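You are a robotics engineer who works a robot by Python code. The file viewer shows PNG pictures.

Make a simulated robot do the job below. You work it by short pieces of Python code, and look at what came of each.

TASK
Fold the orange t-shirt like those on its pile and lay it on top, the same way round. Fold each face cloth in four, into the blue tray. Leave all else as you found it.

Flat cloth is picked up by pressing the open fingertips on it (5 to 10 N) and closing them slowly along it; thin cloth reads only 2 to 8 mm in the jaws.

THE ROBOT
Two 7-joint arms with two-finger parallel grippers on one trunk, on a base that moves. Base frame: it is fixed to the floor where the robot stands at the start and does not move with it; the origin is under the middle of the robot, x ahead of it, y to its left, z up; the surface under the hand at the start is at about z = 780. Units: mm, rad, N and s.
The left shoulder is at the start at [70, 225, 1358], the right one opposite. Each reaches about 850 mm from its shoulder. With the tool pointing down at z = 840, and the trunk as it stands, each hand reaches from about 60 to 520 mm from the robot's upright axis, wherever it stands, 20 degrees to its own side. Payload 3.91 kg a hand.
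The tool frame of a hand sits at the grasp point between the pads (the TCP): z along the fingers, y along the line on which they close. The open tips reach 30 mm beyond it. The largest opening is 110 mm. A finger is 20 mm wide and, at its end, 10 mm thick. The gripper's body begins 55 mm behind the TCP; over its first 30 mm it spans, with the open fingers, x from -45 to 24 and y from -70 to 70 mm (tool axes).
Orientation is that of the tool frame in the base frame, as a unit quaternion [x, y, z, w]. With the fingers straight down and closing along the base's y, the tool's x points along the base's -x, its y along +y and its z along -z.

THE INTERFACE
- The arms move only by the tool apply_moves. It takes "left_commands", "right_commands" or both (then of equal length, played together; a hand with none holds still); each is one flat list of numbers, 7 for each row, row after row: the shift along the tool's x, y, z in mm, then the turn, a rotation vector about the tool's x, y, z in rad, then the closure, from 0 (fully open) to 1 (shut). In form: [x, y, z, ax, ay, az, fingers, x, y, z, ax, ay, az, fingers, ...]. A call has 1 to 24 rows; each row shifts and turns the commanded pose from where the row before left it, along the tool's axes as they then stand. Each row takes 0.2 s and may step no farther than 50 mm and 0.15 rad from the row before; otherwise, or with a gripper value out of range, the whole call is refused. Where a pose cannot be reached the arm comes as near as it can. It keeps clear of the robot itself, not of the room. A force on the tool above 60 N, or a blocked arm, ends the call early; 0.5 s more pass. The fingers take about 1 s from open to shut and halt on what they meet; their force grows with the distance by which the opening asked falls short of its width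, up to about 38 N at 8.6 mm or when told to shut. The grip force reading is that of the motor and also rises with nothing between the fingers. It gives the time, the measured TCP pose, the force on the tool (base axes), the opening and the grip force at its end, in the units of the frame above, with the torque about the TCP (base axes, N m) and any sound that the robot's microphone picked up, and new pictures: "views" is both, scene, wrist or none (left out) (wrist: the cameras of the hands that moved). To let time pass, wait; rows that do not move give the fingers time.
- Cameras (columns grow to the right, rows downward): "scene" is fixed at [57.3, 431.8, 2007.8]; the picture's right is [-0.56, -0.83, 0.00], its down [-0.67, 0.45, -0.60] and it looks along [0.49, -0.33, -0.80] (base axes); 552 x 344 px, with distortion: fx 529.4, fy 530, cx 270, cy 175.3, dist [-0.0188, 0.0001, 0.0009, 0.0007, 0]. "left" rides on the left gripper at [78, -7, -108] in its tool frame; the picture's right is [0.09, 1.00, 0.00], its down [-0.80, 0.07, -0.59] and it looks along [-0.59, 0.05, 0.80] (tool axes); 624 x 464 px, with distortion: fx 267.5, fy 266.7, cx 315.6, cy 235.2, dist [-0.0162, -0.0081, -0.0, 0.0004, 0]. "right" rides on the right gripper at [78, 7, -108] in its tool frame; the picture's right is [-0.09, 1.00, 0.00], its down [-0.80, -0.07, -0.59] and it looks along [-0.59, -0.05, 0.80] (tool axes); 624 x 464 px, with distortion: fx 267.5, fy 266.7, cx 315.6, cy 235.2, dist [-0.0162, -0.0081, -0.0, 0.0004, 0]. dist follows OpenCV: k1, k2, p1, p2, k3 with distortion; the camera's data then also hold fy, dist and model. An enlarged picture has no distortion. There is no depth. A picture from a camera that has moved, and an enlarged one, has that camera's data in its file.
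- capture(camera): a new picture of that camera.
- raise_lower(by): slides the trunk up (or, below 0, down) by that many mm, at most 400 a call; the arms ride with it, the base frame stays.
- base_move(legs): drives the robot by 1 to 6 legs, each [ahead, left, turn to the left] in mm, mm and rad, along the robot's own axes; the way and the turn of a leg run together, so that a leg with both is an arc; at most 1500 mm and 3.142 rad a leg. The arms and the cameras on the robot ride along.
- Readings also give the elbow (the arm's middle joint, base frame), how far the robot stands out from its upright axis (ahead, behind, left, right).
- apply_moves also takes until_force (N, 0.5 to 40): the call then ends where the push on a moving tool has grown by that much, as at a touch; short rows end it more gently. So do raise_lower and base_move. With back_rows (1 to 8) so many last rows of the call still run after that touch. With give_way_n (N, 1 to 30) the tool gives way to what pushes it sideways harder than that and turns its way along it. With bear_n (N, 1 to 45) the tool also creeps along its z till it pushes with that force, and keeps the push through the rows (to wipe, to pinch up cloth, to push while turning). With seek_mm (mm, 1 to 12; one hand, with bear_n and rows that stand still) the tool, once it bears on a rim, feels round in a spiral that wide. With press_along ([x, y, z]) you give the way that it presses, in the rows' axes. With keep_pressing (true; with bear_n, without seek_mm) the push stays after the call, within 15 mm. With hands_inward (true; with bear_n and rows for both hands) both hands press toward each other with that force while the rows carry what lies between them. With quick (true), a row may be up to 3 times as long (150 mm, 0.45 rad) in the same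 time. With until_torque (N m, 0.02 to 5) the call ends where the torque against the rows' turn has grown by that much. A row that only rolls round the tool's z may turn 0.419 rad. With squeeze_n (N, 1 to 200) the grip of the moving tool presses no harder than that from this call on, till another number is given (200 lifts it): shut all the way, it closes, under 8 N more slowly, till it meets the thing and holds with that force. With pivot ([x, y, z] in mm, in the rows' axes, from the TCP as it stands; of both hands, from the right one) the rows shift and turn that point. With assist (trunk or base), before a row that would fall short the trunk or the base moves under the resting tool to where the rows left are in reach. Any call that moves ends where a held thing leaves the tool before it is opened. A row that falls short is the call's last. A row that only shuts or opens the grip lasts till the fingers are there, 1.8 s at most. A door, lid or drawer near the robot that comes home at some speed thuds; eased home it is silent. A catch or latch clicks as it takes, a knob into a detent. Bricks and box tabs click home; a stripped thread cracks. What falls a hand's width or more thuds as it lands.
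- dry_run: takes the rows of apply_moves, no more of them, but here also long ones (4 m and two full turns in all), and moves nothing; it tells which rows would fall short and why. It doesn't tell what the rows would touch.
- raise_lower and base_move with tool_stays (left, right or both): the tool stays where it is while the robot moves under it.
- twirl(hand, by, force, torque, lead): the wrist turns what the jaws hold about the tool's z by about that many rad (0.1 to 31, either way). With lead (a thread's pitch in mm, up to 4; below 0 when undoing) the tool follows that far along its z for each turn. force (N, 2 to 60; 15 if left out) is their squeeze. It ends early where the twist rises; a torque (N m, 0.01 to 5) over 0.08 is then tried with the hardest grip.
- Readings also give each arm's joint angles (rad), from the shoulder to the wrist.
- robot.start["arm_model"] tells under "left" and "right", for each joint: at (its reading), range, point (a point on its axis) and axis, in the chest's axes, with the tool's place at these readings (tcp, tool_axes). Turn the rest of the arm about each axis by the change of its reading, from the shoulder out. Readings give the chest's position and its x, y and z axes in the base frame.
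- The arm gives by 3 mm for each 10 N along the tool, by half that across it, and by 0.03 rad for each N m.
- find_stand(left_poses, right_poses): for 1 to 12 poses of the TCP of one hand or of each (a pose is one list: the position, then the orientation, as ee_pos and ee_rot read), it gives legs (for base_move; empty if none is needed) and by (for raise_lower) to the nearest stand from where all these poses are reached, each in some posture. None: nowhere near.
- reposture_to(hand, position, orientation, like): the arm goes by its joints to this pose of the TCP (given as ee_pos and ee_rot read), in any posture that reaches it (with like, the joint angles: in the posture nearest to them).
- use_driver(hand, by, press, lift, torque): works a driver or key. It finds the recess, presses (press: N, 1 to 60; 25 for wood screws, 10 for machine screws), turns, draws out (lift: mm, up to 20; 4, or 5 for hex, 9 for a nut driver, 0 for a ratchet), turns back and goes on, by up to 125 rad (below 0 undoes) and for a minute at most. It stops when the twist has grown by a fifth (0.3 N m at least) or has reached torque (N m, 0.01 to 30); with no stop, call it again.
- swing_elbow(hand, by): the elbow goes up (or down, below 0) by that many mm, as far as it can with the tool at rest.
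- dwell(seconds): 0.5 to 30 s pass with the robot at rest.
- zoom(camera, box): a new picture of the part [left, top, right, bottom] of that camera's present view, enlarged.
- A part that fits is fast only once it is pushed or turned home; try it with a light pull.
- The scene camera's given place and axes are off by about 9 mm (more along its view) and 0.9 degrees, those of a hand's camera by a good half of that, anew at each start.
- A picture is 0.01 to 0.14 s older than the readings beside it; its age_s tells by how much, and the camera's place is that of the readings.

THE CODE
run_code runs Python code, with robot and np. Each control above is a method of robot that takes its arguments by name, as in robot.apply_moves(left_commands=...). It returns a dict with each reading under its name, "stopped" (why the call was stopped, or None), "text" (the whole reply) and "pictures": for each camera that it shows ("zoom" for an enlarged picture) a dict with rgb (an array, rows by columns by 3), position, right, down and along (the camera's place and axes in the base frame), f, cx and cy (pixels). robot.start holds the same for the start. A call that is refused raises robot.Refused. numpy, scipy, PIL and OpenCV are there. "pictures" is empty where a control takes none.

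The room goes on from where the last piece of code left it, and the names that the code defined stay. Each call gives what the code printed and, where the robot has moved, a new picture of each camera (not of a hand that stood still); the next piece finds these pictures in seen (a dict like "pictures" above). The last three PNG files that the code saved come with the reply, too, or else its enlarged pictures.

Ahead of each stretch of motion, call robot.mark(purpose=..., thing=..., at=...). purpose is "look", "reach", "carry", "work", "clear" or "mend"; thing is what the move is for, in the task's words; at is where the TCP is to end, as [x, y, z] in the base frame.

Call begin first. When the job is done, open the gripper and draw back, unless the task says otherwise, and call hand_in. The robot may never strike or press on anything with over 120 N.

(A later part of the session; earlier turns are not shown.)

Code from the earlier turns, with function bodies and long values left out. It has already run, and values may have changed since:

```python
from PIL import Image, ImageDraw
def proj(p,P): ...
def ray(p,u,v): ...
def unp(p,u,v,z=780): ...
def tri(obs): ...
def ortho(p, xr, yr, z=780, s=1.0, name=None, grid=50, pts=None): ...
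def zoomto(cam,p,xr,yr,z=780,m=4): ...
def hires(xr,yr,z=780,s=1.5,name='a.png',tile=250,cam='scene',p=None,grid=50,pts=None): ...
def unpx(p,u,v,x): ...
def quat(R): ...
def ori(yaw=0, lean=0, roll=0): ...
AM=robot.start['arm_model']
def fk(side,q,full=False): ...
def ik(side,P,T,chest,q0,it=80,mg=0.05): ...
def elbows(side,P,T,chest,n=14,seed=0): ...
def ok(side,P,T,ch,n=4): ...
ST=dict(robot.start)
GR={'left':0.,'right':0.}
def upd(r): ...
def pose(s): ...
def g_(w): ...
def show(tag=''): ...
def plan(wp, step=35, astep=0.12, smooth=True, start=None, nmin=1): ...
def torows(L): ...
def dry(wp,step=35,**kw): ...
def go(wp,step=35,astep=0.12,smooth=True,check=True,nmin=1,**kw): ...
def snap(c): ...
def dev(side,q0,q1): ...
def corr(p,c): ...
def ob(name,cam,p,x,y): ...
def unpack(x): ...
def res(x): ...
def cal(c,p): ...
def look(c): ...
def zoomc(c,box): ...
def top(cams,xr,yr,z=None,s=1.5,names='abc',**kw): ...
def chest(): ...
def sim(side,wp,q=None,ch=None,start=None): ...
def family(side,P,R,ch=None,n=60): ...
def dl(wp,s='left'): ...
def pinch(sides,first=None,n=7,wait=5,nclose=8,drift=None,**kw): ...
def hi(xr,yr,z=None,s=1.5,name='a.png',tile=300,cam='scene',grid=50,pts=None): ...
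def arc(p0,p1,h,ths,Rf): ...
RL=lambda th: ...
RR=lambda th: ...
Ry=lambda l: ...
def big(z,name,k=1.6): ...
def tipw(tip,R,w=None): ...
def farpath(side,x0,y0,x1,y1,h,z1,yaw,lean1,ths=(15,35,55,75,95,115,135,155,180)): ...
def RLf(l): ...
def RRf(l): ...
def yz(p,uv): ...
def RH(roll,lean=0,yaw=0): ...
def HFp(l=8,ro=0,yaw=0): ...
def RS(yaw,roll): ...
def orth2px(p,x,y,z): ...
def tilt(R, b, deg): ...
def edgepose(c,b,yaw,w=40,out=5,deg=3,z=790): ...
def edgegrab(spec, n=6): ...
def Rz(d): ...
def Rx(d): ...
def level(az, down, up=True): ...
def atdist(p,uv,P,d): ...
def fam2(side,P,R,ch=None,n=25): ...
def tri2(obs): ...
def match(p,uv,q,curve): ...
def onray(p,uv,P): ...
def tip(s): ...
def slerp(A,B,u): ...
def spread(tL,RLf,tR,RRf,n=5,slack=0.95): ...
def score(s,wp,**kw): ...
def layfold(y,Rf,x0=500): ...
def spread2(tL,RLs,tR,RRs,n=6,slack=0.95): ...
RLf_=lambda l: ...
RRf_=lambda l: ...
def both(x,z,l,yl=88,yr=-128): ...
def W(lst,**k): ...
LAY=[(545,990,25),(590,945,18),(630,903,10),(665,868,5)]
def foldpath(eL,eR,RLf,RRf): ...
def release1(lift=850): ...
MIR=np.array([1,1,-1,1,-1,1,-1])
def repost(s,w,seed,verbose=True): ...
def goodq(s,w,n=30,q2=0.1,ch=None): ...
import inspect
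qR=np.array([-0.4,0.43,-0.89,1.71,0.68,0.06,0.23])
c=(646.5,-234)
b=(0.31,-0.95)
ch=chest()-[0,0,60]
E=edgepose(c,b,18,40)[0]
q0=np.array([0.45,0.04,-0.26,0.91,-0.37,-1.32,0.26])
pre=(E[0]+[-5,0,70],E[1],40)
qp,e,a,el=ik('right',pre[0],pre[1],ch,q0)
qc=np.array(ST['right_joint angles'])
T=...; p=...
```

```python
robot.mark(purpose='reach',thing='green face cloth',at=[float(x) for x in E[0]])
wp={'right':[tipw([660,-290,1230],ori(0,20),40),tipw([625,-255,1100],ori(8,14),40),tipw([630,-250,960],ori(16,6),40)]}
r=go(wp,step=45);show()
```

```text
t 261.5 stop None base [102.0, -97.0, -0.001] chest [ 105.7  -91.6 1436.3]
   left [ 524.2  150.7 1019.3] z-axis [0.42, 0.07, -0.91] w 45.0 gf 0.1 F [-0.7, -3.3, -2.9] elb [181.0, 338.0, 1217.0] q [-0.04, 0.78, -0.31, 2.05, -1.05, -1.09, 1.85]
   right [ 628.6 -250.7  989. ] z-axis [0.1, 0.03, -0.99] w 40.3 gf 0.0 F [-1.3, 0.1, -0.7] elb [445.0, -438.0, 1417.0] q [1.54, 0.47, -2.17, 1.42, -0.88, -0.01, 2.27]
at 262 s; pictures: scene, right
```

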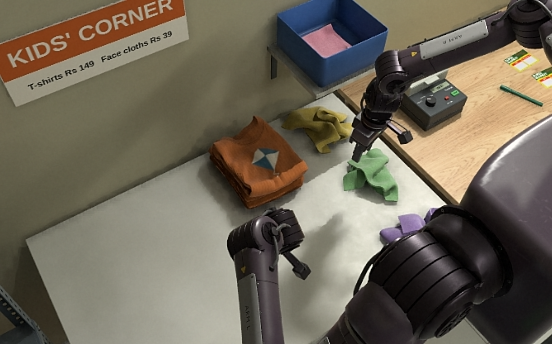

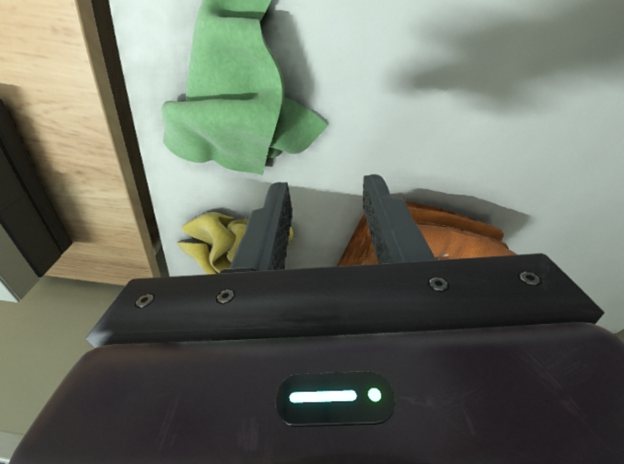

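```python
qc=np.array(ST['right_joint angles'])
for zz,chz in ((900,0),(860,-60)):
    pre=tipw([640,-252,zz],E[1],40)
    qp,e,a,el=ik('right',pre[0],pre[1],chest()+[0,0,chz],[0.45,0.1,-0.35,1.2,-0.5,-1.5,0.4]);print(np.round(qp,2),e)
    for u in np.linspace(0,1,9):
        p,T,pts,axs=fk('right',qc+(qp-qc)*u,True);print(np.round(p+chest()+[0,0,chz]+30*T[:,2]),np.round(T[:,2],2))
zr=zoomc('right',[240,70,360,190]);big(zr,'a.png',1.2)
zs=zoomc('scene',[330,160,380,200]);big(zs,'b.png',1.2)
```

```text
[ 0.4  0.  -0.2  1.2 -0.5 -1.5  0.4] 0.0801286233813165
[ 632. -251.  962.] [ 0.1  0.  -1. ]
[ 662. -151.  977.] [ 0.2  0.2 -0.9]
[ 689.  -76. 1006.] [ 0.4  0.3 -0.9]
[ 716.  -36. 1039.] [ 0.5  0.3 -0.8]
[ 743.  -34. 1059.] [ 0.6  0.3 -0.8]
[ 760.  -66. 1056.] [ 0.6  0.2 -0.8]
[ 755. -122. 1023.] [ 0.5  0.1 -0.9]
[ 718. -189.  967.] [ 0.3 -0.  -0.9]
[ 640. -252.  900.] [ 0.  -0.1 -1. ]
[ 0.3  0.  -0.1  1.2 -0.6 -1.6  0.4] 0.06946968472418212
[ 632. -251.  902.] [ 0.1  0.  -1. ]
[ 660. -147.  918.] [ 0.3  0.2 -0.9]
[685. -69. 950.] [ 0.4  0.3 -0.9]
[711. -26. 987.] [ 0.5  0.3 -0.8]
[ 738.  -23. 1012.] [ 0.6  0.3 -0.8]
[ 756.  -57. 1012.] [ 0.6  0.2 -0.8]
[ 753. -116.  982.] [ 0.5  0.1 -0.9]
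[ 717. -186.  927.] [ 0.3 -0.  -0.9]
[ 640. -252.  860.] [ 0.  -0.1 -1. ]
at 262 s; pictures: a.png, b.png
```

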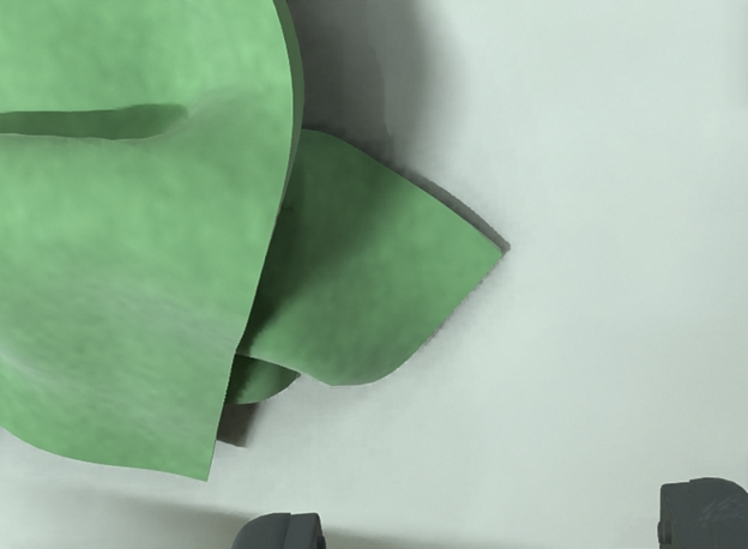

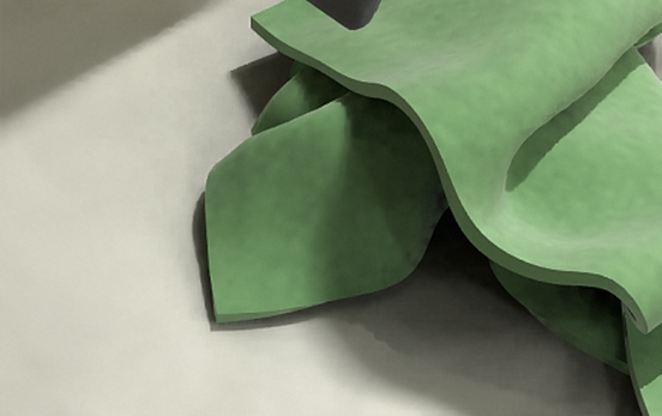

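```python
k=1.2
print(tri2([(zr,503/k,254/k),(zs,216/k,315/k)]))
print(unp(zr,410/k,178/k,792),unp(zr,420/k,345/k,792),unp(zr,503/k,254/k,787))
r=upd(robot.swing_elbow(hand='right',by=-270));print(r['text'][:300]);show()
```

```text
(array([ 650.6, -237.7,  782.4]), [4.5, 3.9])
[ 635.8 -263.6  792. ] [ 674.8 -254.4  792. ] [ 650.4 -238.   787. ]
t: 263.7
left_ee_pos: [524.4, 150.8, 1019.1]
left_ee_rot: [-0.087, 0.972, 0.018, 0.217]
left_contact_force: [-1.6, -2.5, -2.6]
left_ft_torque: [0.55, -0.29, 0.1]
left_grip_width: 45.0
left_grasp_force: 0.1
left_joint angles: [-0.04, 0.775, -0.316, 2.047, -1.049, -1.094, 1.847]
left_elbow: [181.0, 33
 t 263.7 stop None base [102.0, -97.0, -0.001] chest [ 105.4  -91.5 1436.8]
   left [ 524.4  150.8 1019.1] z-axis [0.42, 0.07, -0.91] w 45.0 gf 0.1 F [-1.6, -2.5, -2.6] elb [181.0, 338.0, 1218.0] q [-0.04, 0.78, -0.32, 2.05, -1.05, -1.09, 1.85]
   right [ 628.1 -250.3  988.5] z-axis [0.1, 0.03, -0.99] w 40.3 gf 0.1 F [-1.2, 1.2, 0.0] elb [363.0, -429.0, 1235.0] q [0.71, 0.43, -0.75, 1.25, -1.46, -0.85, 1.68]
at 264 s; pictures: scene
```

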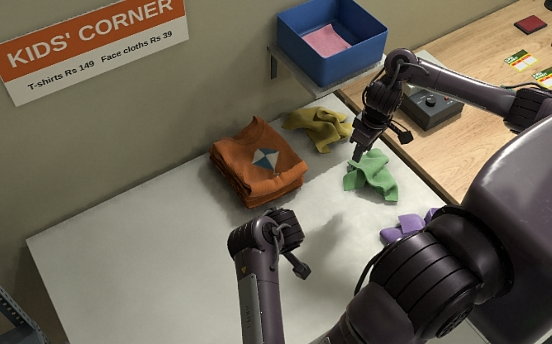

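```python
r=upd(robot.raise_lower(by=-60))
c=(650,-237.5);b=(0.24,-0.97);E=edgepose(c,b,14,40)[0]
r=go({'right':[(E[0]+[0,0,38],E[1],40)]},step=35);show()
p=look('right');print(p['position'])
zr=zoomc('right',[230,80,410,220]);big(zr,'a.png',1.2)
```

```text
t 266.1 stop None base [102.0, -97.0, -0.001] chest [ 106.   -91.  1377.5]
   left [524.7 150.9 959.1] z-axis [0.42, 0.07, -0.91] w 45.0 gf 0.1 F [-1.4, -1.5, -2.3] elb [181.0, 338.0, 1159.0] q [-0.04, 0.78, -0.32, 2.05, -1.04, -1.09, 1.84]
   right [ 654.2 -251.8  857.4] z-axis [0.01, -0.05, -1.0] w 40.3 gf 0.1 F [-0.2, 1.0, 0.0] elb [393.9, -380.0, 1188.0] q [0.83, 0.26, -0.91, 0.78, -1.22, -0.8, 1.45]
[ 582.  -262.2  966.7]
at 266 s; pictures: scene, right, left, a.png
```

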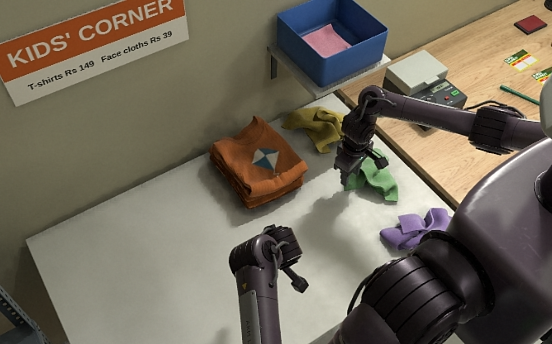

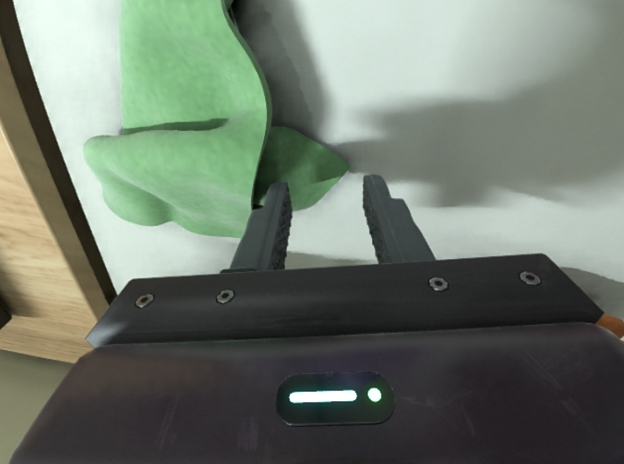

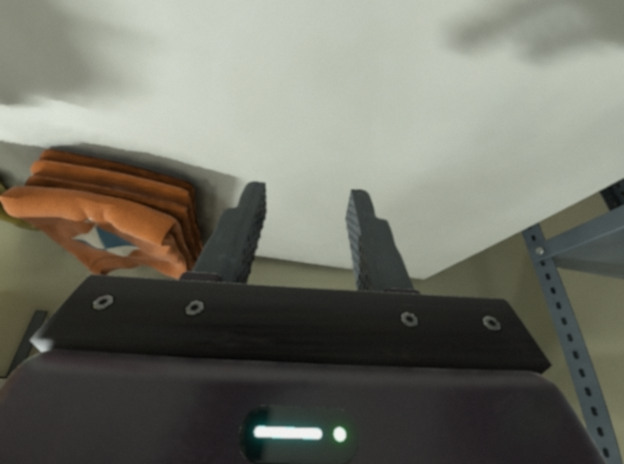

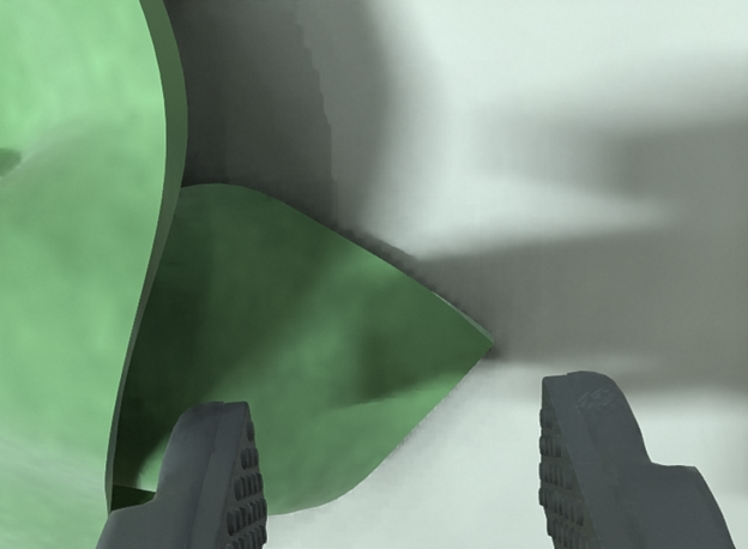

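```python
print(unp(zr,492/k,345/k,787),unp(zr,492/k,345/k,784))
for z in (815,825,835): print(z,[np.round(unp(zr,u/k,v/k,z)).tolist() for u,v in ((185,140),(150,290),(112,450))])
print([np.round(unp(zs,u/k,v/k,825)).tolist() for u,v in ((330,70),(400,110),(440,195),(500,262))])
```

```text
[ 651.3 -238.   787. ] [ 652.5 -237.6  784. ]
815 [[619.0, -290.0, 815.0], [641.0, -294.0, 815.0], [669.0, -299.0, 815.0]]
825 [[617.0, -288.0, 825.0], [637.0, -292.0, 825.0], [663.0, -297.0, 825.0]]
835 [[614.0, -286.0, 835.0], [633.0, -290.0, 835.0], [658.0, -294.0, 835.0]]
[[675.0, -292.0, 825.0], [654.0, -299.0, 825.0], [626.0, -289.0, 825.0], [600.0, -288.0, 825.0]]
at 266 s; pictures: none, as the robot has not moved
```

```python
r=edgegrab({'right':((652,-237.8),(0.24,-0.97),14,36)});show()
```

```text
t 269.8 stop None base [102.0, -97.0, -0.001] chest [ 104.6  -91.  1377.6]
   left [524.1 151.3 959.2] z-axis [0.42, 0.07, -0.91] w 45.0 gf 0.0 F [-0.6, -0.4, -1.7] elb [181.0, 338.0, 1159.0] q [-0.04, 0.78, -0.32, 2.05, -1.04, -1.09, 1.84]
   right [ 659.1 -267.2  814.8] z-axis [0.01, -0.05, -1.0] w 0.0 gf 17.3 F [-1.9, 2.1, 6.5] elb [398.0, -362.0, 1187.0] q [0.84, 0.2, -0.95, 0.56, -1.04, -0.72, 1.26]
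at 270 s; pictures: scene, right
```

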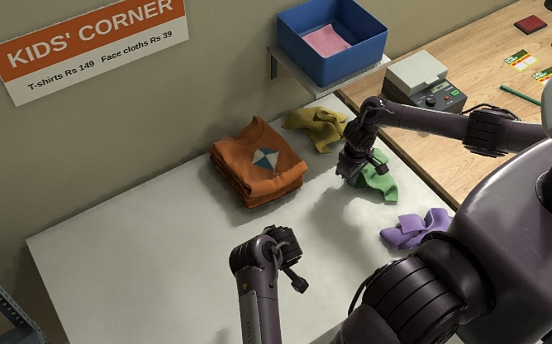

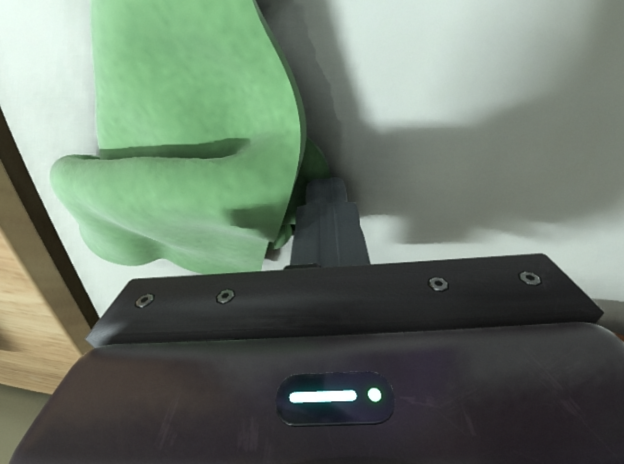

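```python
zr=zoomc('right',[250,110,400,230]);big(zr,'a.png',1.2)
zs=zoomc('scene',[330,160,380,200]);big(zs,'b.png',1.2)
```

```text
at 270 s; pictures: a.png, b.png
```

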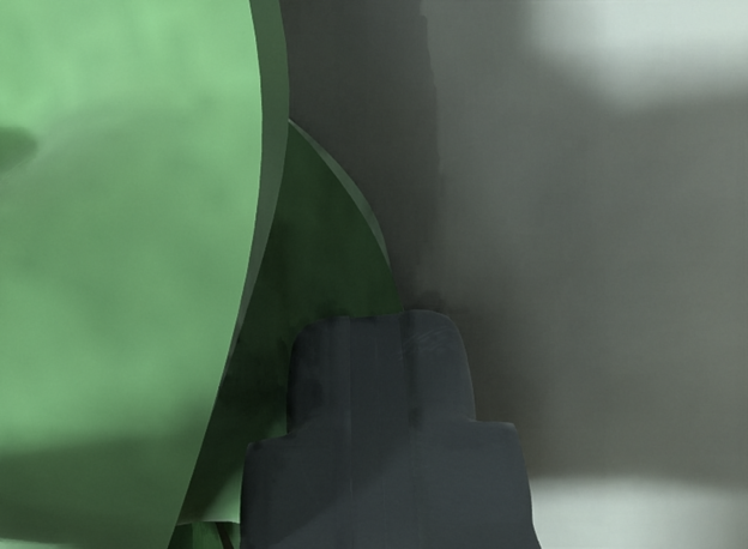

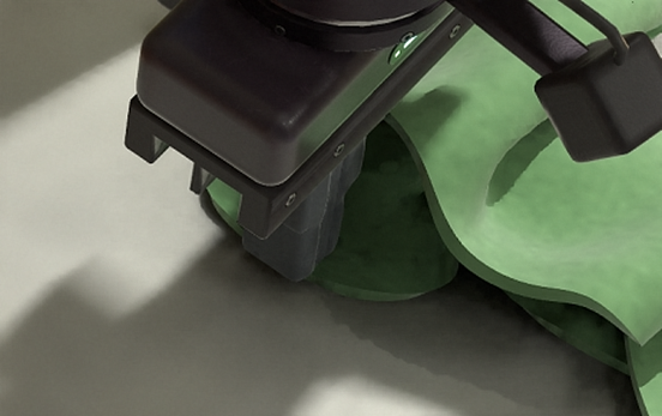

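```python
t=tip('right');R=pose('right')[1]
robot.mark(purpose='mend',thing='green face cloth',at=[655,-250,850])
r=go({'right':[tipw(t+[-1,3,3],R,4),tipw(t+[-3,12,10],R,20),tipw(t+[-4,16,32],R,36)]},step=12);show()
zr=zoomc('right',[230,90,410,230]);big(zr,'a.png',1.2)
zs=zoomc('scene',[330,160,380,200]);big(zs,'b.png',1.2)
```

```text
t 271.1 stop None base [102.0, -97.0, -0.001] chest [ 105.7  -91.3 1377.5]
   left [524.6 151.1 959.1] z-axis [0.42, 0.07, -0.91] w 45.0 gf 0.1 F [-0.3, -1.8, -0.8] elb [181.0, 338.0, 1159.0] q [-0.04, 0.78, -0.32, 2.05, -1.04, -1.09, 1.84]
   right [ 654.7 -252.2  844.9] z-axis [0.02, -0.05, -1.0] w 36.1 gf 0.1 F [-1.8, -1.0, -0.1] elb [393.0, -377.0, 1184.0] q [0.81, 0.25, -0.92, 0.75, -1.16, -0.8, 1.4]
at 271 s; pictures: scene, right, a.png, b.png
```

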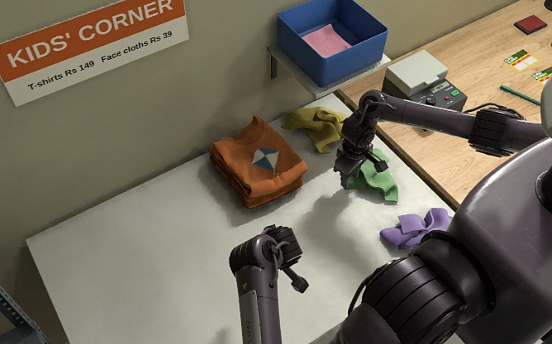

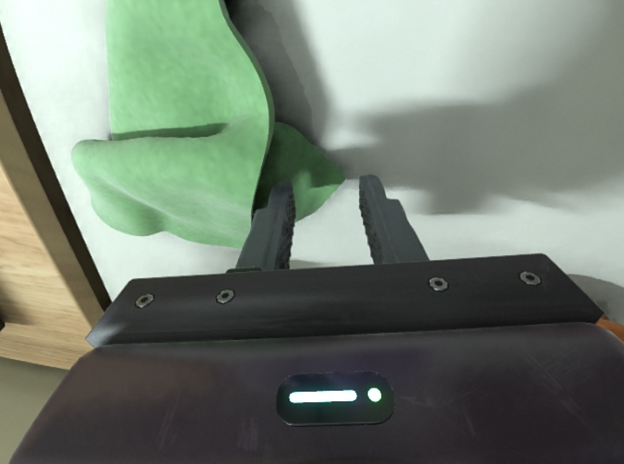

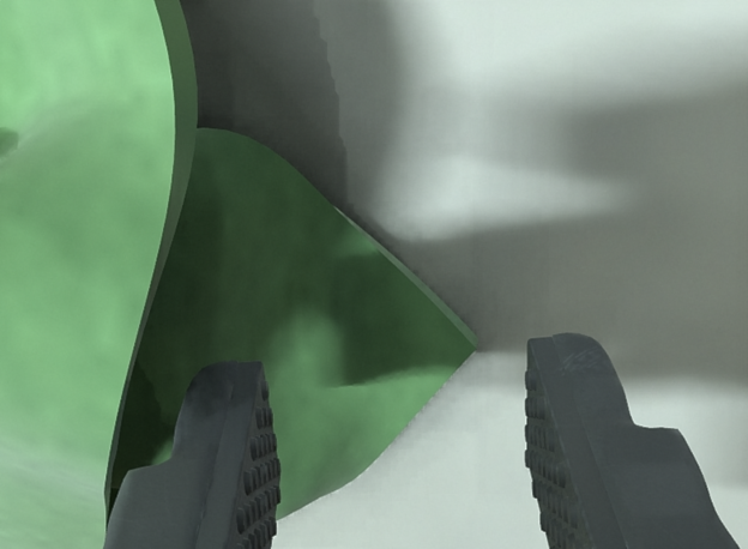

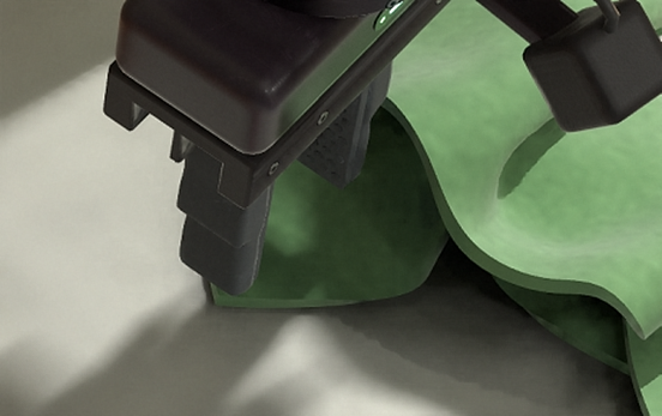

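```python
cc=unp(zr,476/k,348/k,785.5);print(cc)
E,bb=edgepose((cc[0],cc[1]),(0.22,-0.975),13,38,4,1.5,789)
robot.mark(purpose='reach',thing='green face cloth',at=[float(x) for x in E[0]])
go({'right':[E]},step=15)
g0=GR['right'];R=pose('right')[1];d=R.T@np.array([0,0,-5.])
r=upd(robot.apply_moves(right_commands=[float(x) for x in list(d)+[0,0,0,g0]+[0,0,0,0,0,0,g0]*4],bear_n=8,keep_pressing=True));show()
zr=zoomc('right',[250,120,400,230]);big(zr,'a.png',1.2)
zs=zoomc('scene',[330,160,380,200]);big(zs,'b.png',1.2)
```

```text
[ 656.1 -240.8  785.5]
 t 273.6 stop None base [102.0, -97.0, -0.001] chest [ 104.4  -90.9 1377.6]
   left [524.2 151.3 959.2] z-axis [0.42, 0.07, -0.91] w 45.0 gf 0.0 F [-1.0, -1.7, -0.8] elb [182.0, 338.0, 1159.0] q [-0.04, 0.78, -0.32, 2.04, -1.04, -1.09, 1.84]
   right [ 659.9 -255.7  816.5] z-axis [0.0, -0.04, -1.0] w 39.0 gf 0.0 F [-3.5, -0.9, 8.7] elb [400.0, -355.0, 1188.0] q [0.84, 0.18, -0.93, 0.54, -1.04, -0.73, 1.26]
at 274 s; pictures: scene, right, a.png, b.png
```

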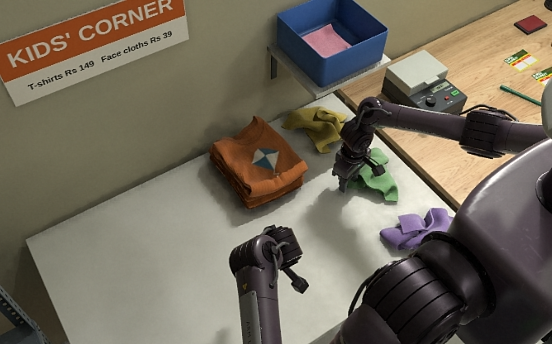

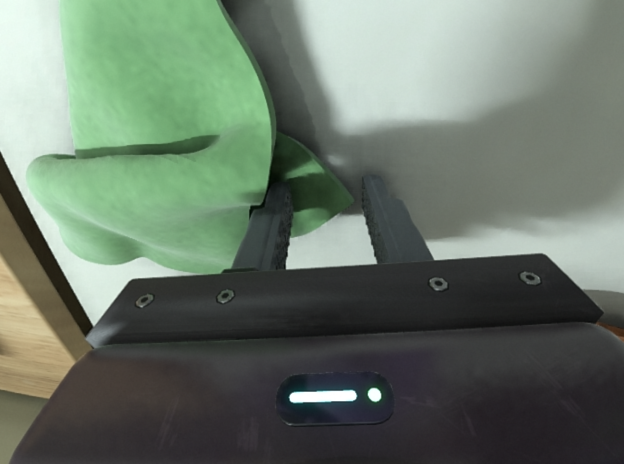

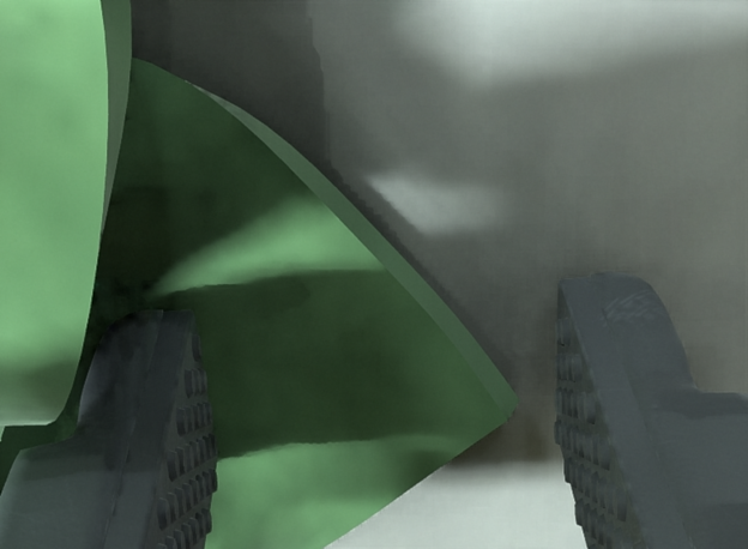

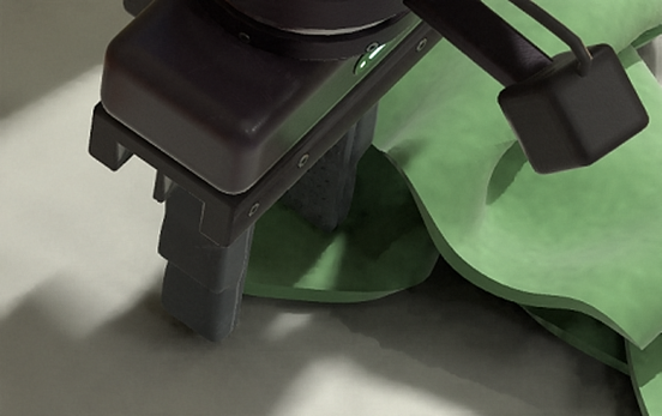

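```python
r=pinch(['right'],drift={'right':bb*16},wait=0,nclose=6,n=7);show()
zr=zoomc('right',[250,120,400,230]);big(zr,'a.png',1.2)
```

```text
t 275.6 stop None base [102.0, -97.0, -0.001] chest [ 104.7  -90.9 1377.6]
   left [524.2 151.4 959.2] z-axis [0.42, 0.07, -0.91] w 45.0 gf 0.1 F [-0.8, -1.5, -1.5] elb [182.0, 338.0, 1159.0] q [-0.04, 0.78, -0.32, 2.05, -1.04, -1.09, 1.84]
   right [ 664.4 -270.9  814.2] z-axis [0.0, -0.02, -1.0] w 2.9 gf 6.6 F [-2.9, 1.9, 7.9] elb [403.0, -357.0, 1191.0] q [0.85, 0.18, -0.92, 0.49, -1.03, -0.7, 1.21]
at 276 s; pictures: scene, right, a.png
```

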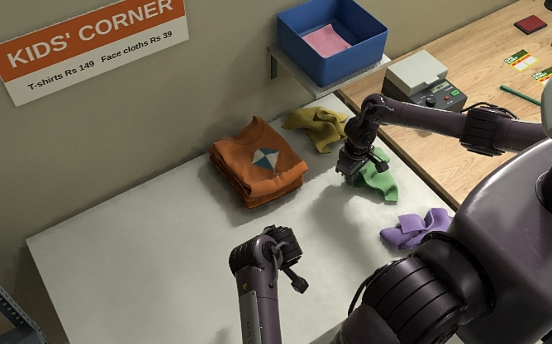

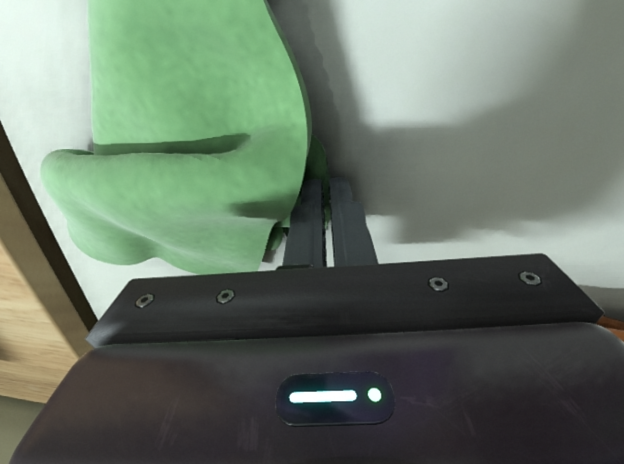

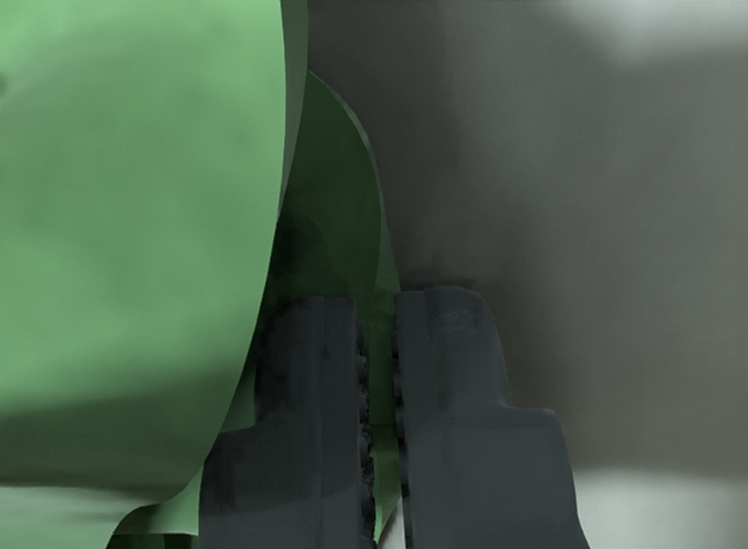

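```python
H=[tipw([655,-255,830],ori(12,2)),tipw([630,-215,930],Ry(12)@ori(-12)),tipw([600,-170,1045],Ry(25)@ori(-52)),tipw([575,-125,1128],Ry(35)@ori(-90))]
print(score('right',H));print(dry({'right':H}))
qh=np.array([0.42, 0.3, -0.83, 2.17, 0.33, -1.87, 2.12]);print(np.round(ik('right',H[-1][0],H[-1][1],chest(),qh)[0],2))
wL=tipw([440,-45,900],level(-15,17,False),42)
g=goodq('left',wL);print([(round(o[0],2),np.round(o[1],2).tolist(),np.round(o[2]).tolist()) for o in g[:3]])
qc=np.array(ST['left_joint angles']);qp=ik('left',wL[0],wL[1],chest(),[-0.44, 0.46, -0.87, 1.77, 0.68, 0.07, 0.22])[0];print(np.round(qp,2))
for u in np.linspace(0,1,9):
    p,T,pts,axs=fk('left',qc+(qp-qc)*u,True);print(np.round(p+chest()+30*T[:,2]),np.round(T[:,2],2),np.round(p+chest()+T@[90,0,-108]))
```

```text
err 34 marg 0.00(j5) q2min -0.35 elbY -457..-212 end [0.14, -0.34, -0.26, 2.09, -1.31, -2.0, 2.95]
every row is in reach
[ 0.5  0.3 -0.9  2.2  0.3 -1.8  2.2]
[(np.float64(0.12), [-0.5, 0.45, -0.92, 1.79, 0.74, 0.12, 0.17], [49.0, 247.0, 1129.0]), (np.float64(0.07), [-0.76, 0.17, -0.52, 1.82, 0.3, 0.24, -0.09], [-21.0, 174.0, 1151.0]), (np.float64(-0.11), [-0.15, 0.58, -1.4, 1.73, 1.1, -0.07, 0.38], [137.0, 279.0, 1119.0])]
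[-0.5  0.4 -0.9  1.8  0.7  0.1  0.2]
[536. 153. 936.] [ 0.4  0.1 -0.9] [ 398.  128. 1022.]
[522.  90. 905.] [ 0.4 -0.1 -0.9] [384.  95. 995.]
[511.  35. 886.] [ 0.4 -0.3 -0.9] [371.  65. 967.]
[504.  -9. 877.] [ 0.5 -0.4 -0.8] [360.  38. 941.]
[498. -40. 874.] [ 0.6 -0.5 -0.7] [348.  15. 915.]
[491. -57. 875.] [ 0.7 -0.5 -0.6] [337.  -2. 892.]
[481. -62. 880.] [ 0.8 -0.4 -0.5] [324. -11. 872.]
[464. -57. 888.] [ 0.8 -0.4 -0.4] [308. -12. 859.]
[440. -45. 900.] [ 0.9 -0.2 -0.3] [287.  -4. 854.]
at 276 s; pictures: scene
```

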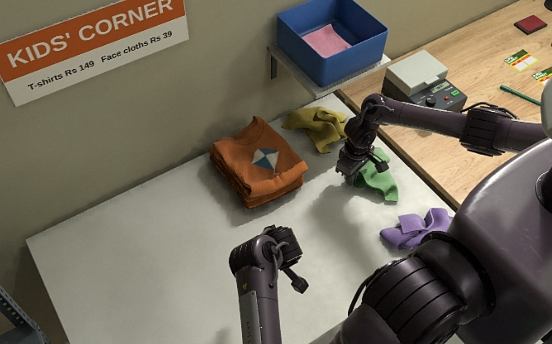

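```python
q1=sim('right',H[:1]+[tipw([645,-240,870],ori(8,4))])[-1][1];print(np.round(q1,2))
qp=ik('right',H[-1][0],H[-1][1],chest(),qh)[0]
for u in np.linspace(0,1,9):
    p,T,pts,axs=fk('right',q1+(qp-q1)*u,True);print(np.round(p+chest()+30*T[:,2]),np.round(T[:,2],2),np.round(T[:,0],2),np.round(pts[3]+chest()))
```

```text
[ 0.8  0.3 -0.8  1.  -1.3 -0.8  1.7]
[ 645. -240.  870.] [ 0.1  0.  -1. ] [-1.  -0.1 -0.1] [ 379. -404. 1178.]
[ 682. -213.  894.] [ 0.3 -0.  -1. ] [-1.  -0.  -0.3] [ 372. -404. 1170.]
[ 705. -187.  928.] [ 0.4 -0.  -0.9] [-0.9  0.2 -0.4] [ 364. -403. 1163.]
[ 714. -165.  969.] [ 0.6 -0.1 -0.8] [-0.8  0.3 -0.5] [ 356. -403. 1156.]
[ 708. -149. 1011.] [ 0.6 -0.1 -0.8] [-0.6  0.5 -0.6] [ 348. -402. 1149.]
[ 690. -138. 1050.] [ 0.7 -0.1 -0.7] [-0.5  0.7 -0.5] [ 339. -402. 1142.]
[ 660. -132. 1083.] [ 0.7 -0.1 -0.7] [-0.3  0.9 -0.4] [ 331. -401. 1136.]
[ 621. -129. 1109.] [ 0.6 -0.1 -0.8] [-0.1  1.  -0.2] [ 322. -401. 1130.]
[ 575. -125. 1128.] [ 0.6  0.  -0.8] [-0.  1.  0.] [ 312. -400. 1125.]
at 276 s; pictures: none, as the robot has not moved
```

```python
w0=tipw([655,-258,815],ori(12,1))
q1=sim('right',[w0])[-1][1];print(np.round(q1,2))
w1=tipw([610,-205,960],Ry(14)@ori(-25))
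for seed in ([0.4,0.15,-0.55,1.6,-0.2,-1.6,1.1],[0.5,0.2,-0.7,1.6,-0.5,-1.5,1.4]):
    qp=ik('right',w1[0],w1[1],chest(),seed)[0];print(np.round(qp,2))
    for u in np.linspace(0,1,7):
        p,T,pts,axs=fk('right',q1+(qp-q1)*u,True);print(np.round(p+chest()+30*T[:,2]),np.round(T[:,2],2),np.round(pts[3]+chest()))
    print(score('right',H[2:],q=qp,start={'right':(w1[0],w1[1],1)}))
```

```text
[ 0.8  0.3 -0.9  0.7 -1.1 -0.8  1.4]
[ 0.1  0.  -0.3  1.8 -0.2 -1.6  0.9]
[ 655. -258.  815.] [ 0.  0. -1.] [ 392. -382. 1183.]
[ 667. -201.  825.] [ 0.1  0.  -1. ] [ 371. -371. 1159.]
[ 674. -162.  849.] [ 0.2  0.1 -1. ] [ 347. -360. 1137.]
[ 673. -145.  880.] [ 0.3  0.  -0.9] [ 321. -349. 1118.]
[ 664. -150.  911.] [ 0.3  0.  -0.9] [ 292. -338. 1103.]
[ 644. -173.  938.] [ 0.3  0.  -0.9] [ 261. -327. 1091.]
[ 610. -205.  960.] [ 0.2 -0.  -1. ] [ 228. -316. 1082.]
err 0 marg 0.17(j6) q2min 0.01 elbY -392..-316 end [0.42, 0.3, -0.86, 2.18, 0.19, -1.83, 2.28]
[ 0.1 -0.  -0.2  1.7 -0.6 -1.7  1.2]
[ 655. -258.  815.] [ 0.  0. -1.] [ 392. -382. 1183.]
[ 658. -197.  827.] [ 0.1  0.  -1. ] [ 372. -369. 1160.]
[ 659. -155.  852.] [ 0.2  0.1 -1. ] [ 349. -356. 1138.]
[ 658. -136.  883.] [ 0.2  0.1 -1. ] [ 324. -343. 1119.]
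[ 652. -140.  913.] [ 0.3  0.1 -1. ] [ 295. -329. 1104.]
[ 637. -165.  940.] [ 0.3  0.  -1. ] [ 265. -316. 1092.]
[ 610. -205.  960.] [ 0.2 -0.  -1. ] [ 234. -304. 1084.]
err 0 marg 0.17(j6) q2min -0.04 elbY -363..-303 end [0.31, 0.2, -0.7, 2.18, -0.17, -1.83, 2.45]
at 276 s; pictures: none, as the robot has not moved
```

```python
robot.mark(purpose='work',thing='green face cloth',at=[float(x) for x in H[-1][0]])
go({'right':[w0]},step=20)
w1=tipw([595,-210,960],Ry(14)@ori(-25))
repost('right',w1,[0.2,0.1,-0.45,1.8,-0.05,-1.6,0.9]);show()
H2=[tipw([585,-170,1050],Ry(26)@ori(-56)),H[-1]]
print(score('right',H2))
r=go({'right':H2},step=40);show()
```

```text
repost [0.07, 0.05, -0.32, 1.83, -0.07, -1.66, 0.82] err 0.0 dev [92.  0.] [[654, -258, 816], [668, -203, 825], [675, -167, 848], [673, -152, 879], [660, -159, 911], [634, -181, 938], [595, -210, 960]]
 t 280.7 stop None base [102.0, -97.0, -0.001] chest [ 104.4  -91.  1377.2]
   left [524.5 151.2 959.1] z-axis [0.42, 0.07, -0.91] w 45.0 gf 0.1 F [-1.1, -1.3, -2.1] elb [182.0, 338.0, 1158.0] q [-0.04, 0.77, -0.32, 2.04, -1.05, -1.09, 1.84]
   right [ 587.2 -209.6  989. ] z-axis [0.24, -0.0, -0.97] w 2.9 gf 5.5 F [-1.0, -0.3, -0.1] elb [211.0, -327.0, 1080.0] q [0.07, 0.05, -0.32, 1.84, -0.05, -1.66, 0.81]
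err 0 marg 0.17(j6) q2min 0.05 elbY -402..-327 end [0.48, 0.34, -0.94, 2.17, 0.36, -1.84, 2.2]
 t 283.1 stop None base [102.0, -97.0, -0.001] chest [ 104.8  -90.8 1377.1]
   left [524.6 151.4 958.9] z-axis [0.42, 0.07, -0.91] w 45.0 gf 0.1 F [-1.3, -1.1, -2.1] elb [182.0, 338.0, 1158.0] q [-0.04, 0.77, -0.32, 2.04, -1.05, -1.09, 1.84]
   right [ 558.6 -124.7 1152.2] z-axis [0.57, -0.0, -0.82] w 2.6 gf 6.0 F [-1.3, 0.0, 0.1] elb [315.0, -404.0, 1129.0] q [0.49, 0.34, -0.94, 2.18, 0.36, -1.85, 2.2]
at 283 s; pictures: scene, right
```

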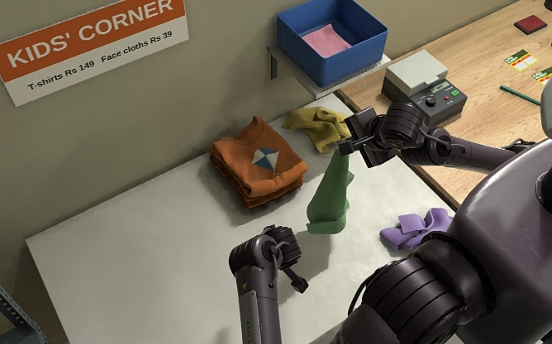

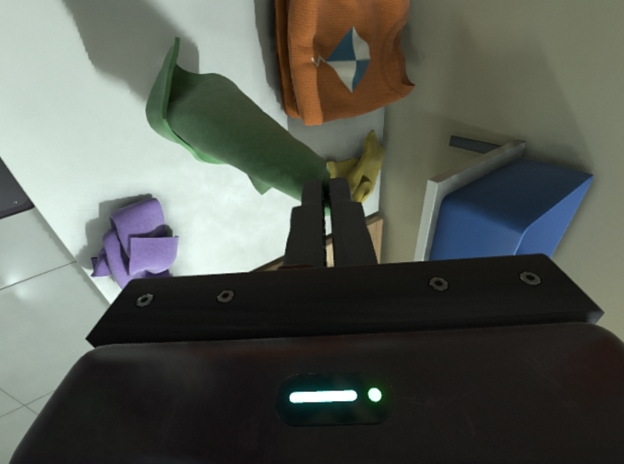

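```python
zr=zoomc('right',[120,20,360,220]);big(zr,'a.png',1.4)
zs=zoomc('scene',[270,135,390,245]);big(zs,'b.png',1.6);print(zs['rgb'].shape,zr['rgb'].shape)
Image.fromarray(look('left')['rgb']).save('c.png')
```

```text
(347, 552, 3) (458, 624, 3)
at 287 s; pictures: a.png, b.png, c.png
```

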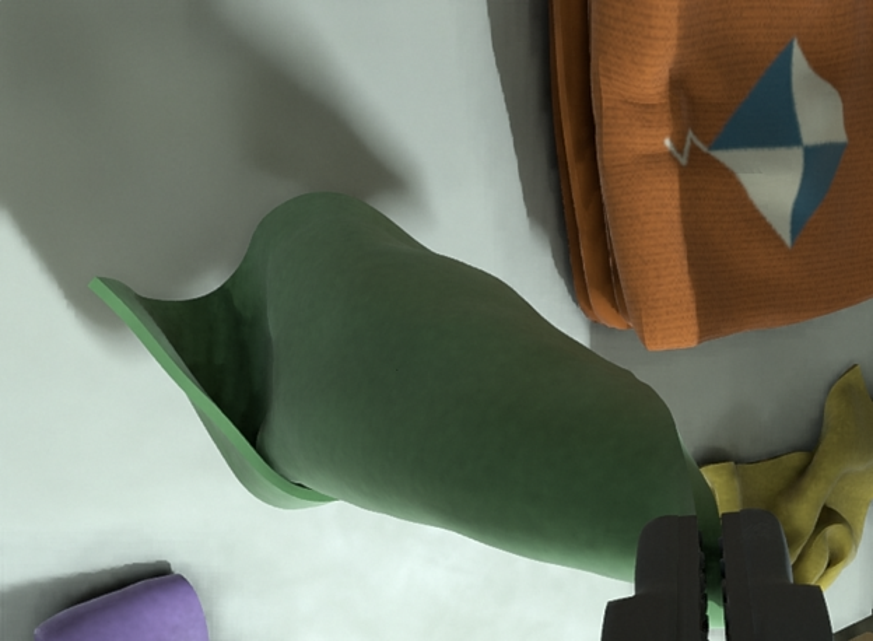

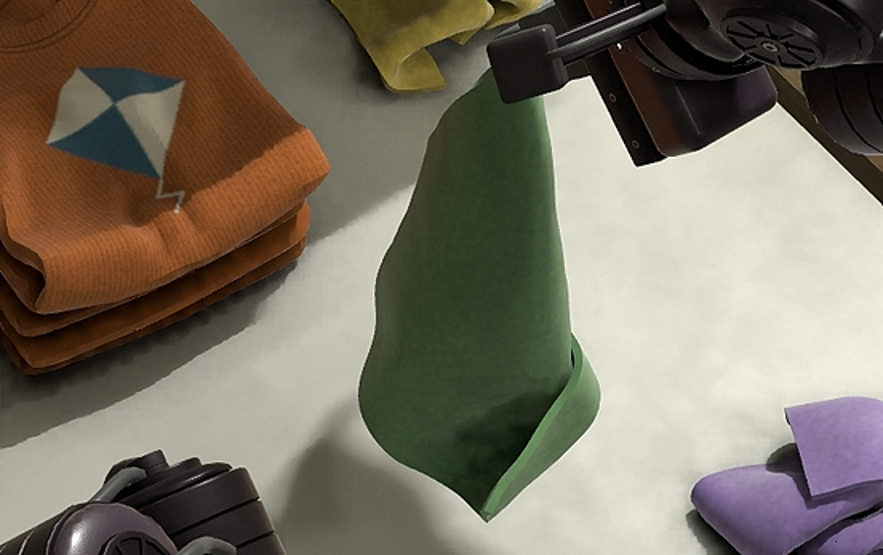

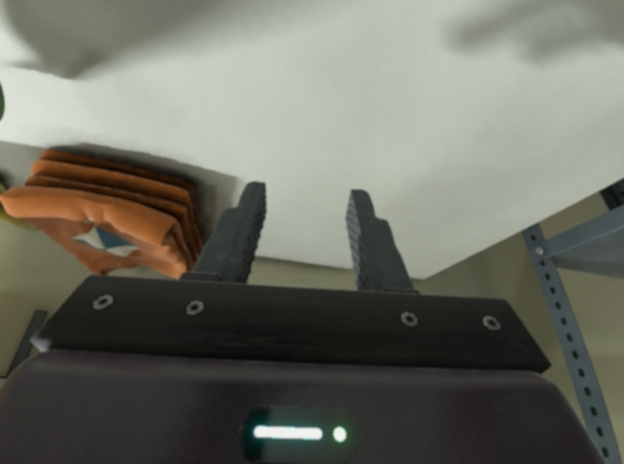

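```python
zr=zoomc('right',[120,20,360,220]);big(zr,'a.png',1.4)
zs=zoomc('scene',[270,135,390,245]);big(zs,'b.png',1.6)
print(tri2([(zr,94/1.4,282/1.4),(zs,487/1.6,518/1.6)]))
```

```text
(array([503.3, -86.9, 871. ]), [5.5, 3.4])
at 290 s; pictures: a.png, b.png
```

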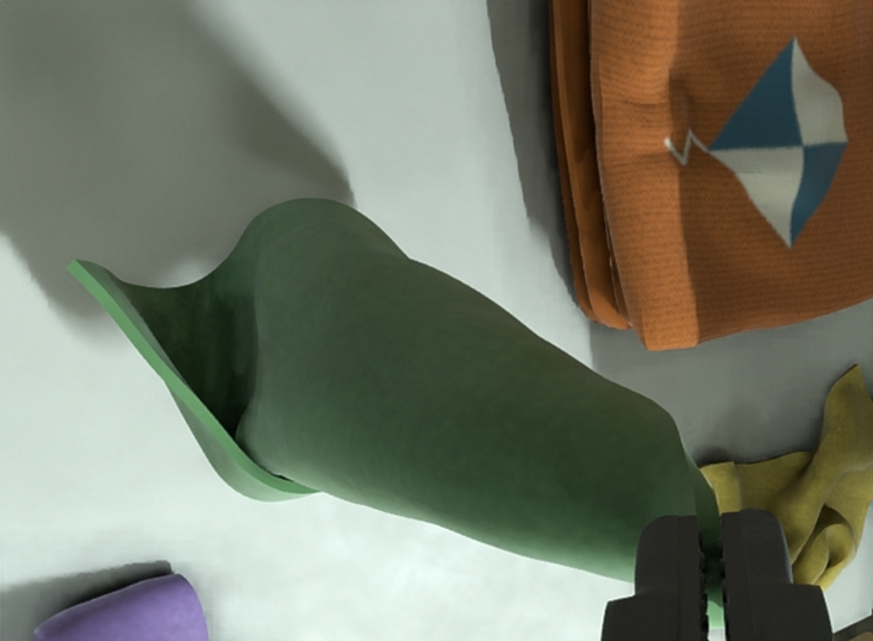

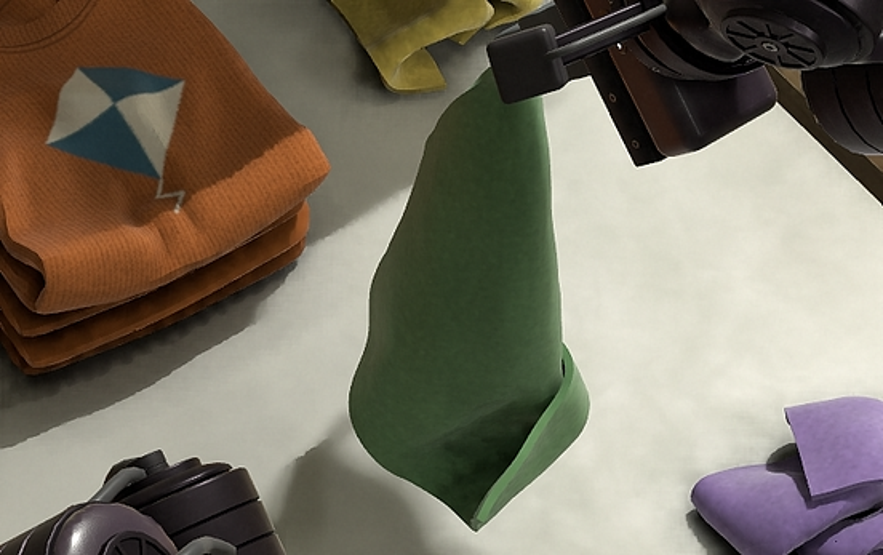

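```python
show()
for yaw in (45,70,90):
  for l,rl in ((35,0),(45,0),(35,-15),(40,15)):
    for yy in (-125,-165):
      w=tipw([590,yy,1128],Ry(l)@Rx(rl)@ori(yaw))
      g=goodq('right',w,n=14)
      print(yaw,l,rl,yy,[(round(float(o[0]),2),np.round(o[1],2).tolist()) for o in g[:1]])
```

```text
t 283.1 stop None base [102.0, -97.0, -0.001] chest [ 104.8  -90.8 1377.1]
   left [524.6 151.4 958.9] z-axis [0.42, 0.07, -0.91] w 45.0 gf 0.1 F [-1.3, -1.1, -2.1] elb [182.0, 338.0, 1158.0] q [-0.04, 0.77, -0.32, 2.04, -1.05, -1.09, 1.84]
   right [ 558.6 -124.7 1152.2] z-axis [0.57, -0.0, -0.82] w 2.6 gf 6.0 F [-1.3, 0.0, 0.1] elb [315.0, -404.0, 1129.0] q [0.49, 0.34, -0.94, 2.18, 0.36, -1.85, 2.2]
45 35 0 -125 [(0.05, [0.44, 0.28, -0.84, 2.13, 0.23, -1.82, -0.13])]
45 35 0 -165 [(0.06, [0.32, 0.32, -0.7, 2.21, 0.21, -1.79, -0.23])]
45 45 0 -125 [(0.18, [0.57, 0.48, -1.07, 2.2, 0.26, -1.68, 0.09])]
45 45 0 -165 [(0.1, [0.42, 0.55, -0.92, 2.27, 0.27, -1.63, -0.02])]
45 35 -15 -125 []
45 35 -15 -165 []
45 40 15 -125 [(0.05, [0.16, 0.16, -0.7, 2.23, 0.73, -1.54, -0.85])]
45 40 15 -165 [(-0.12, [-0.01, 0.04, -0.45, 2.29, 0.46, -1.54, -0.88])]
70 35 0 -125 [(0.02, [0.4, 0.25, -0.78, 2.14, 0.08, -1.81, -0.5])]
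70 35 0 -165 [(0.03, [0.28, 0.27, -0.63, 2.21, 0.05, -1.79, -0.59])]
70 45 0 -125 [(0.16, [0.54, 0.47, -1.02, 2.2, 0.16, -1.68, -0.29])]
70 45 0 -165 [(0.07, [0.39, 0.53, -0.87, 2.27, 0.15, -1.62, -0.4])]
70 35 -15 -125 []
70 35 -15 -165 [(-0.65, [2.07, 0.1, -2.06, 1.97, -1.4, -0.22, 2.25])]
70 40 15 -125 [(0.04, [0.11, 0.13, -0.62, 2.24, 0.49, -1.53, -1.14])]
70 40 15 -165 [(-0.12, [0.01, 0.05, -0.47, 2.29, 0.53, -1.54, -1.36])]
90 35 0 -125 [(-0.0, [0.36, 0.22, -0.73, 2.14, -0.03, -1.81, -0.79])]
90 35 0 -165 [(0.02, [0.34, 0.33, -0.73, 2.2, 0.27, -1.79, -1.05])]
90 45 0 -125 [(0.14, [0.51, 0.46, -0.99, 2.2, 0.09, -1.68, -0.6])]
90 45 0 -165 [(0.04, [0.36, 0.51, -0.83, 2.27, 0.07, -1.62, -0.7])]
90 35 -15 -125 [(-0.87, [2.06, -0.03, -2.04, 1.86, -1.41, -0.16, 1.92])]
90 35 -15 -165 [(-0.66, [2.06, 0.1, -2.06, 1.97, -1.41, -0.22, 1.9])]
90 40 15 -125 [(0.01, [0.07, 0.11, -0.56, 2.25, 0.3, -1.53, -1.36])]
90 40 15 -165 [(-0.26, [-0.05, -0.02, -0.36, 2.3, 0.18, -1.53, -1.5])]
at 290 s; pictures: none, as the robot has not moved
```

```python
print(tri2([(zr,75/1.4,265/1.4),(zs,477/1.6,525/1.6)]))
wL=tipw([430,0,905],level(-25,17,False),42)
qc=np.array(ST['left_joint angles']);qp=ik('left',wL[0],wL[1],chest(),[-0.44, 0.55, -0.87, 1.8, 0.6, 0.07, 0.22])[0];print(np.round(qp,2))
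for u in np.linspace(0,1,7):
    p,T,pts,axs=fk('left',qc+(qp-qc)*u,True);print(np.round(p+chest()+30*T[:,2]),np.round(T[:,2],2),np.round(p+chest()+T@[90,0,-108]),np.round(pts[3]+chest()))
robot.mark(purpose='reach',thing='green face cloth',at=[float(x) for x in wL[0]])
repost('left',wL,qp);show()
Image.fromarray(look('left')['rgb']).save('a.png')
```

```text
(array([501. , -80. , 873.8]), [3.0, 1.8])
[-0.5  0.7 -0.8  1.9  0.6  0.2  0.3]
[536. 153. 935.] [ 0.4  0.1 -0.9] [ 398.  128. 1021.] [ 183.  337. 1159.]
[515.  85. 899.] [ 0.4 -0.2 -0.9] [377.  98. 988.] [ 164.  334. 1155.]
[499.  32. 880.] [ 0.4 -0.3 -0.8] [358.  75. 954.] [ 144.  330. 1154.]
[487.  -4. 874.] [ 0.5 -0.5 -0.7] [341.  57. 921.] [ 124.  327. 1154.]
[475. -19. 877.] [ 0.6 -0.5 -0.6] [325.  48. 891.] [ 103.  324. 1157.]
[457. -16. 888.] [ 0.8 -0.5 -0.4] [308.  51. 869.] [  83.  320. 1161.]
[430.   0. 905.] [ 0.9 -0.4 -0.3] [287.  67. 859.] [  62.  317. 1168.]
repost [-0.54, 0.71, -0.85, 1.89, 0.6, 0.16, 0.3] err 0.1 dev [60. 19.] [[536, 153, 935], [515, 85, 899], [499, 32, 880], [487, -4, 874], [475, -19, 877], [457, -16, 888], [430, 0, 905]]
 t 293.4 stop None base [102.0, -97.0, -0.001] chest [ 103.2  -91.5 1377.7]
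   left [404.2  12.4 913.5] z-axis [0.86, -0.41, -0.3] w 45.0 gf 0.0 F [-0.8, -1.6, -3.7] elb [58.0, 316.0, 1168.0] q [-0.55, 0.71, -0.83, 1.89, 0.58, 0.17, 0.29]
   right [ 558.4 -126.  1152.3] z-axis [0.57, 0.0, -0.82] w 2.6 gf 5.6 F [-1.9, 1.7, 0.6] elb [313.0, -404.0, 1128.0] q [0.48, 0.35, -0.93, 2.18, 0.37, -1.84, 2.19]
at 293 s; pictures: scene, left, a.png
```

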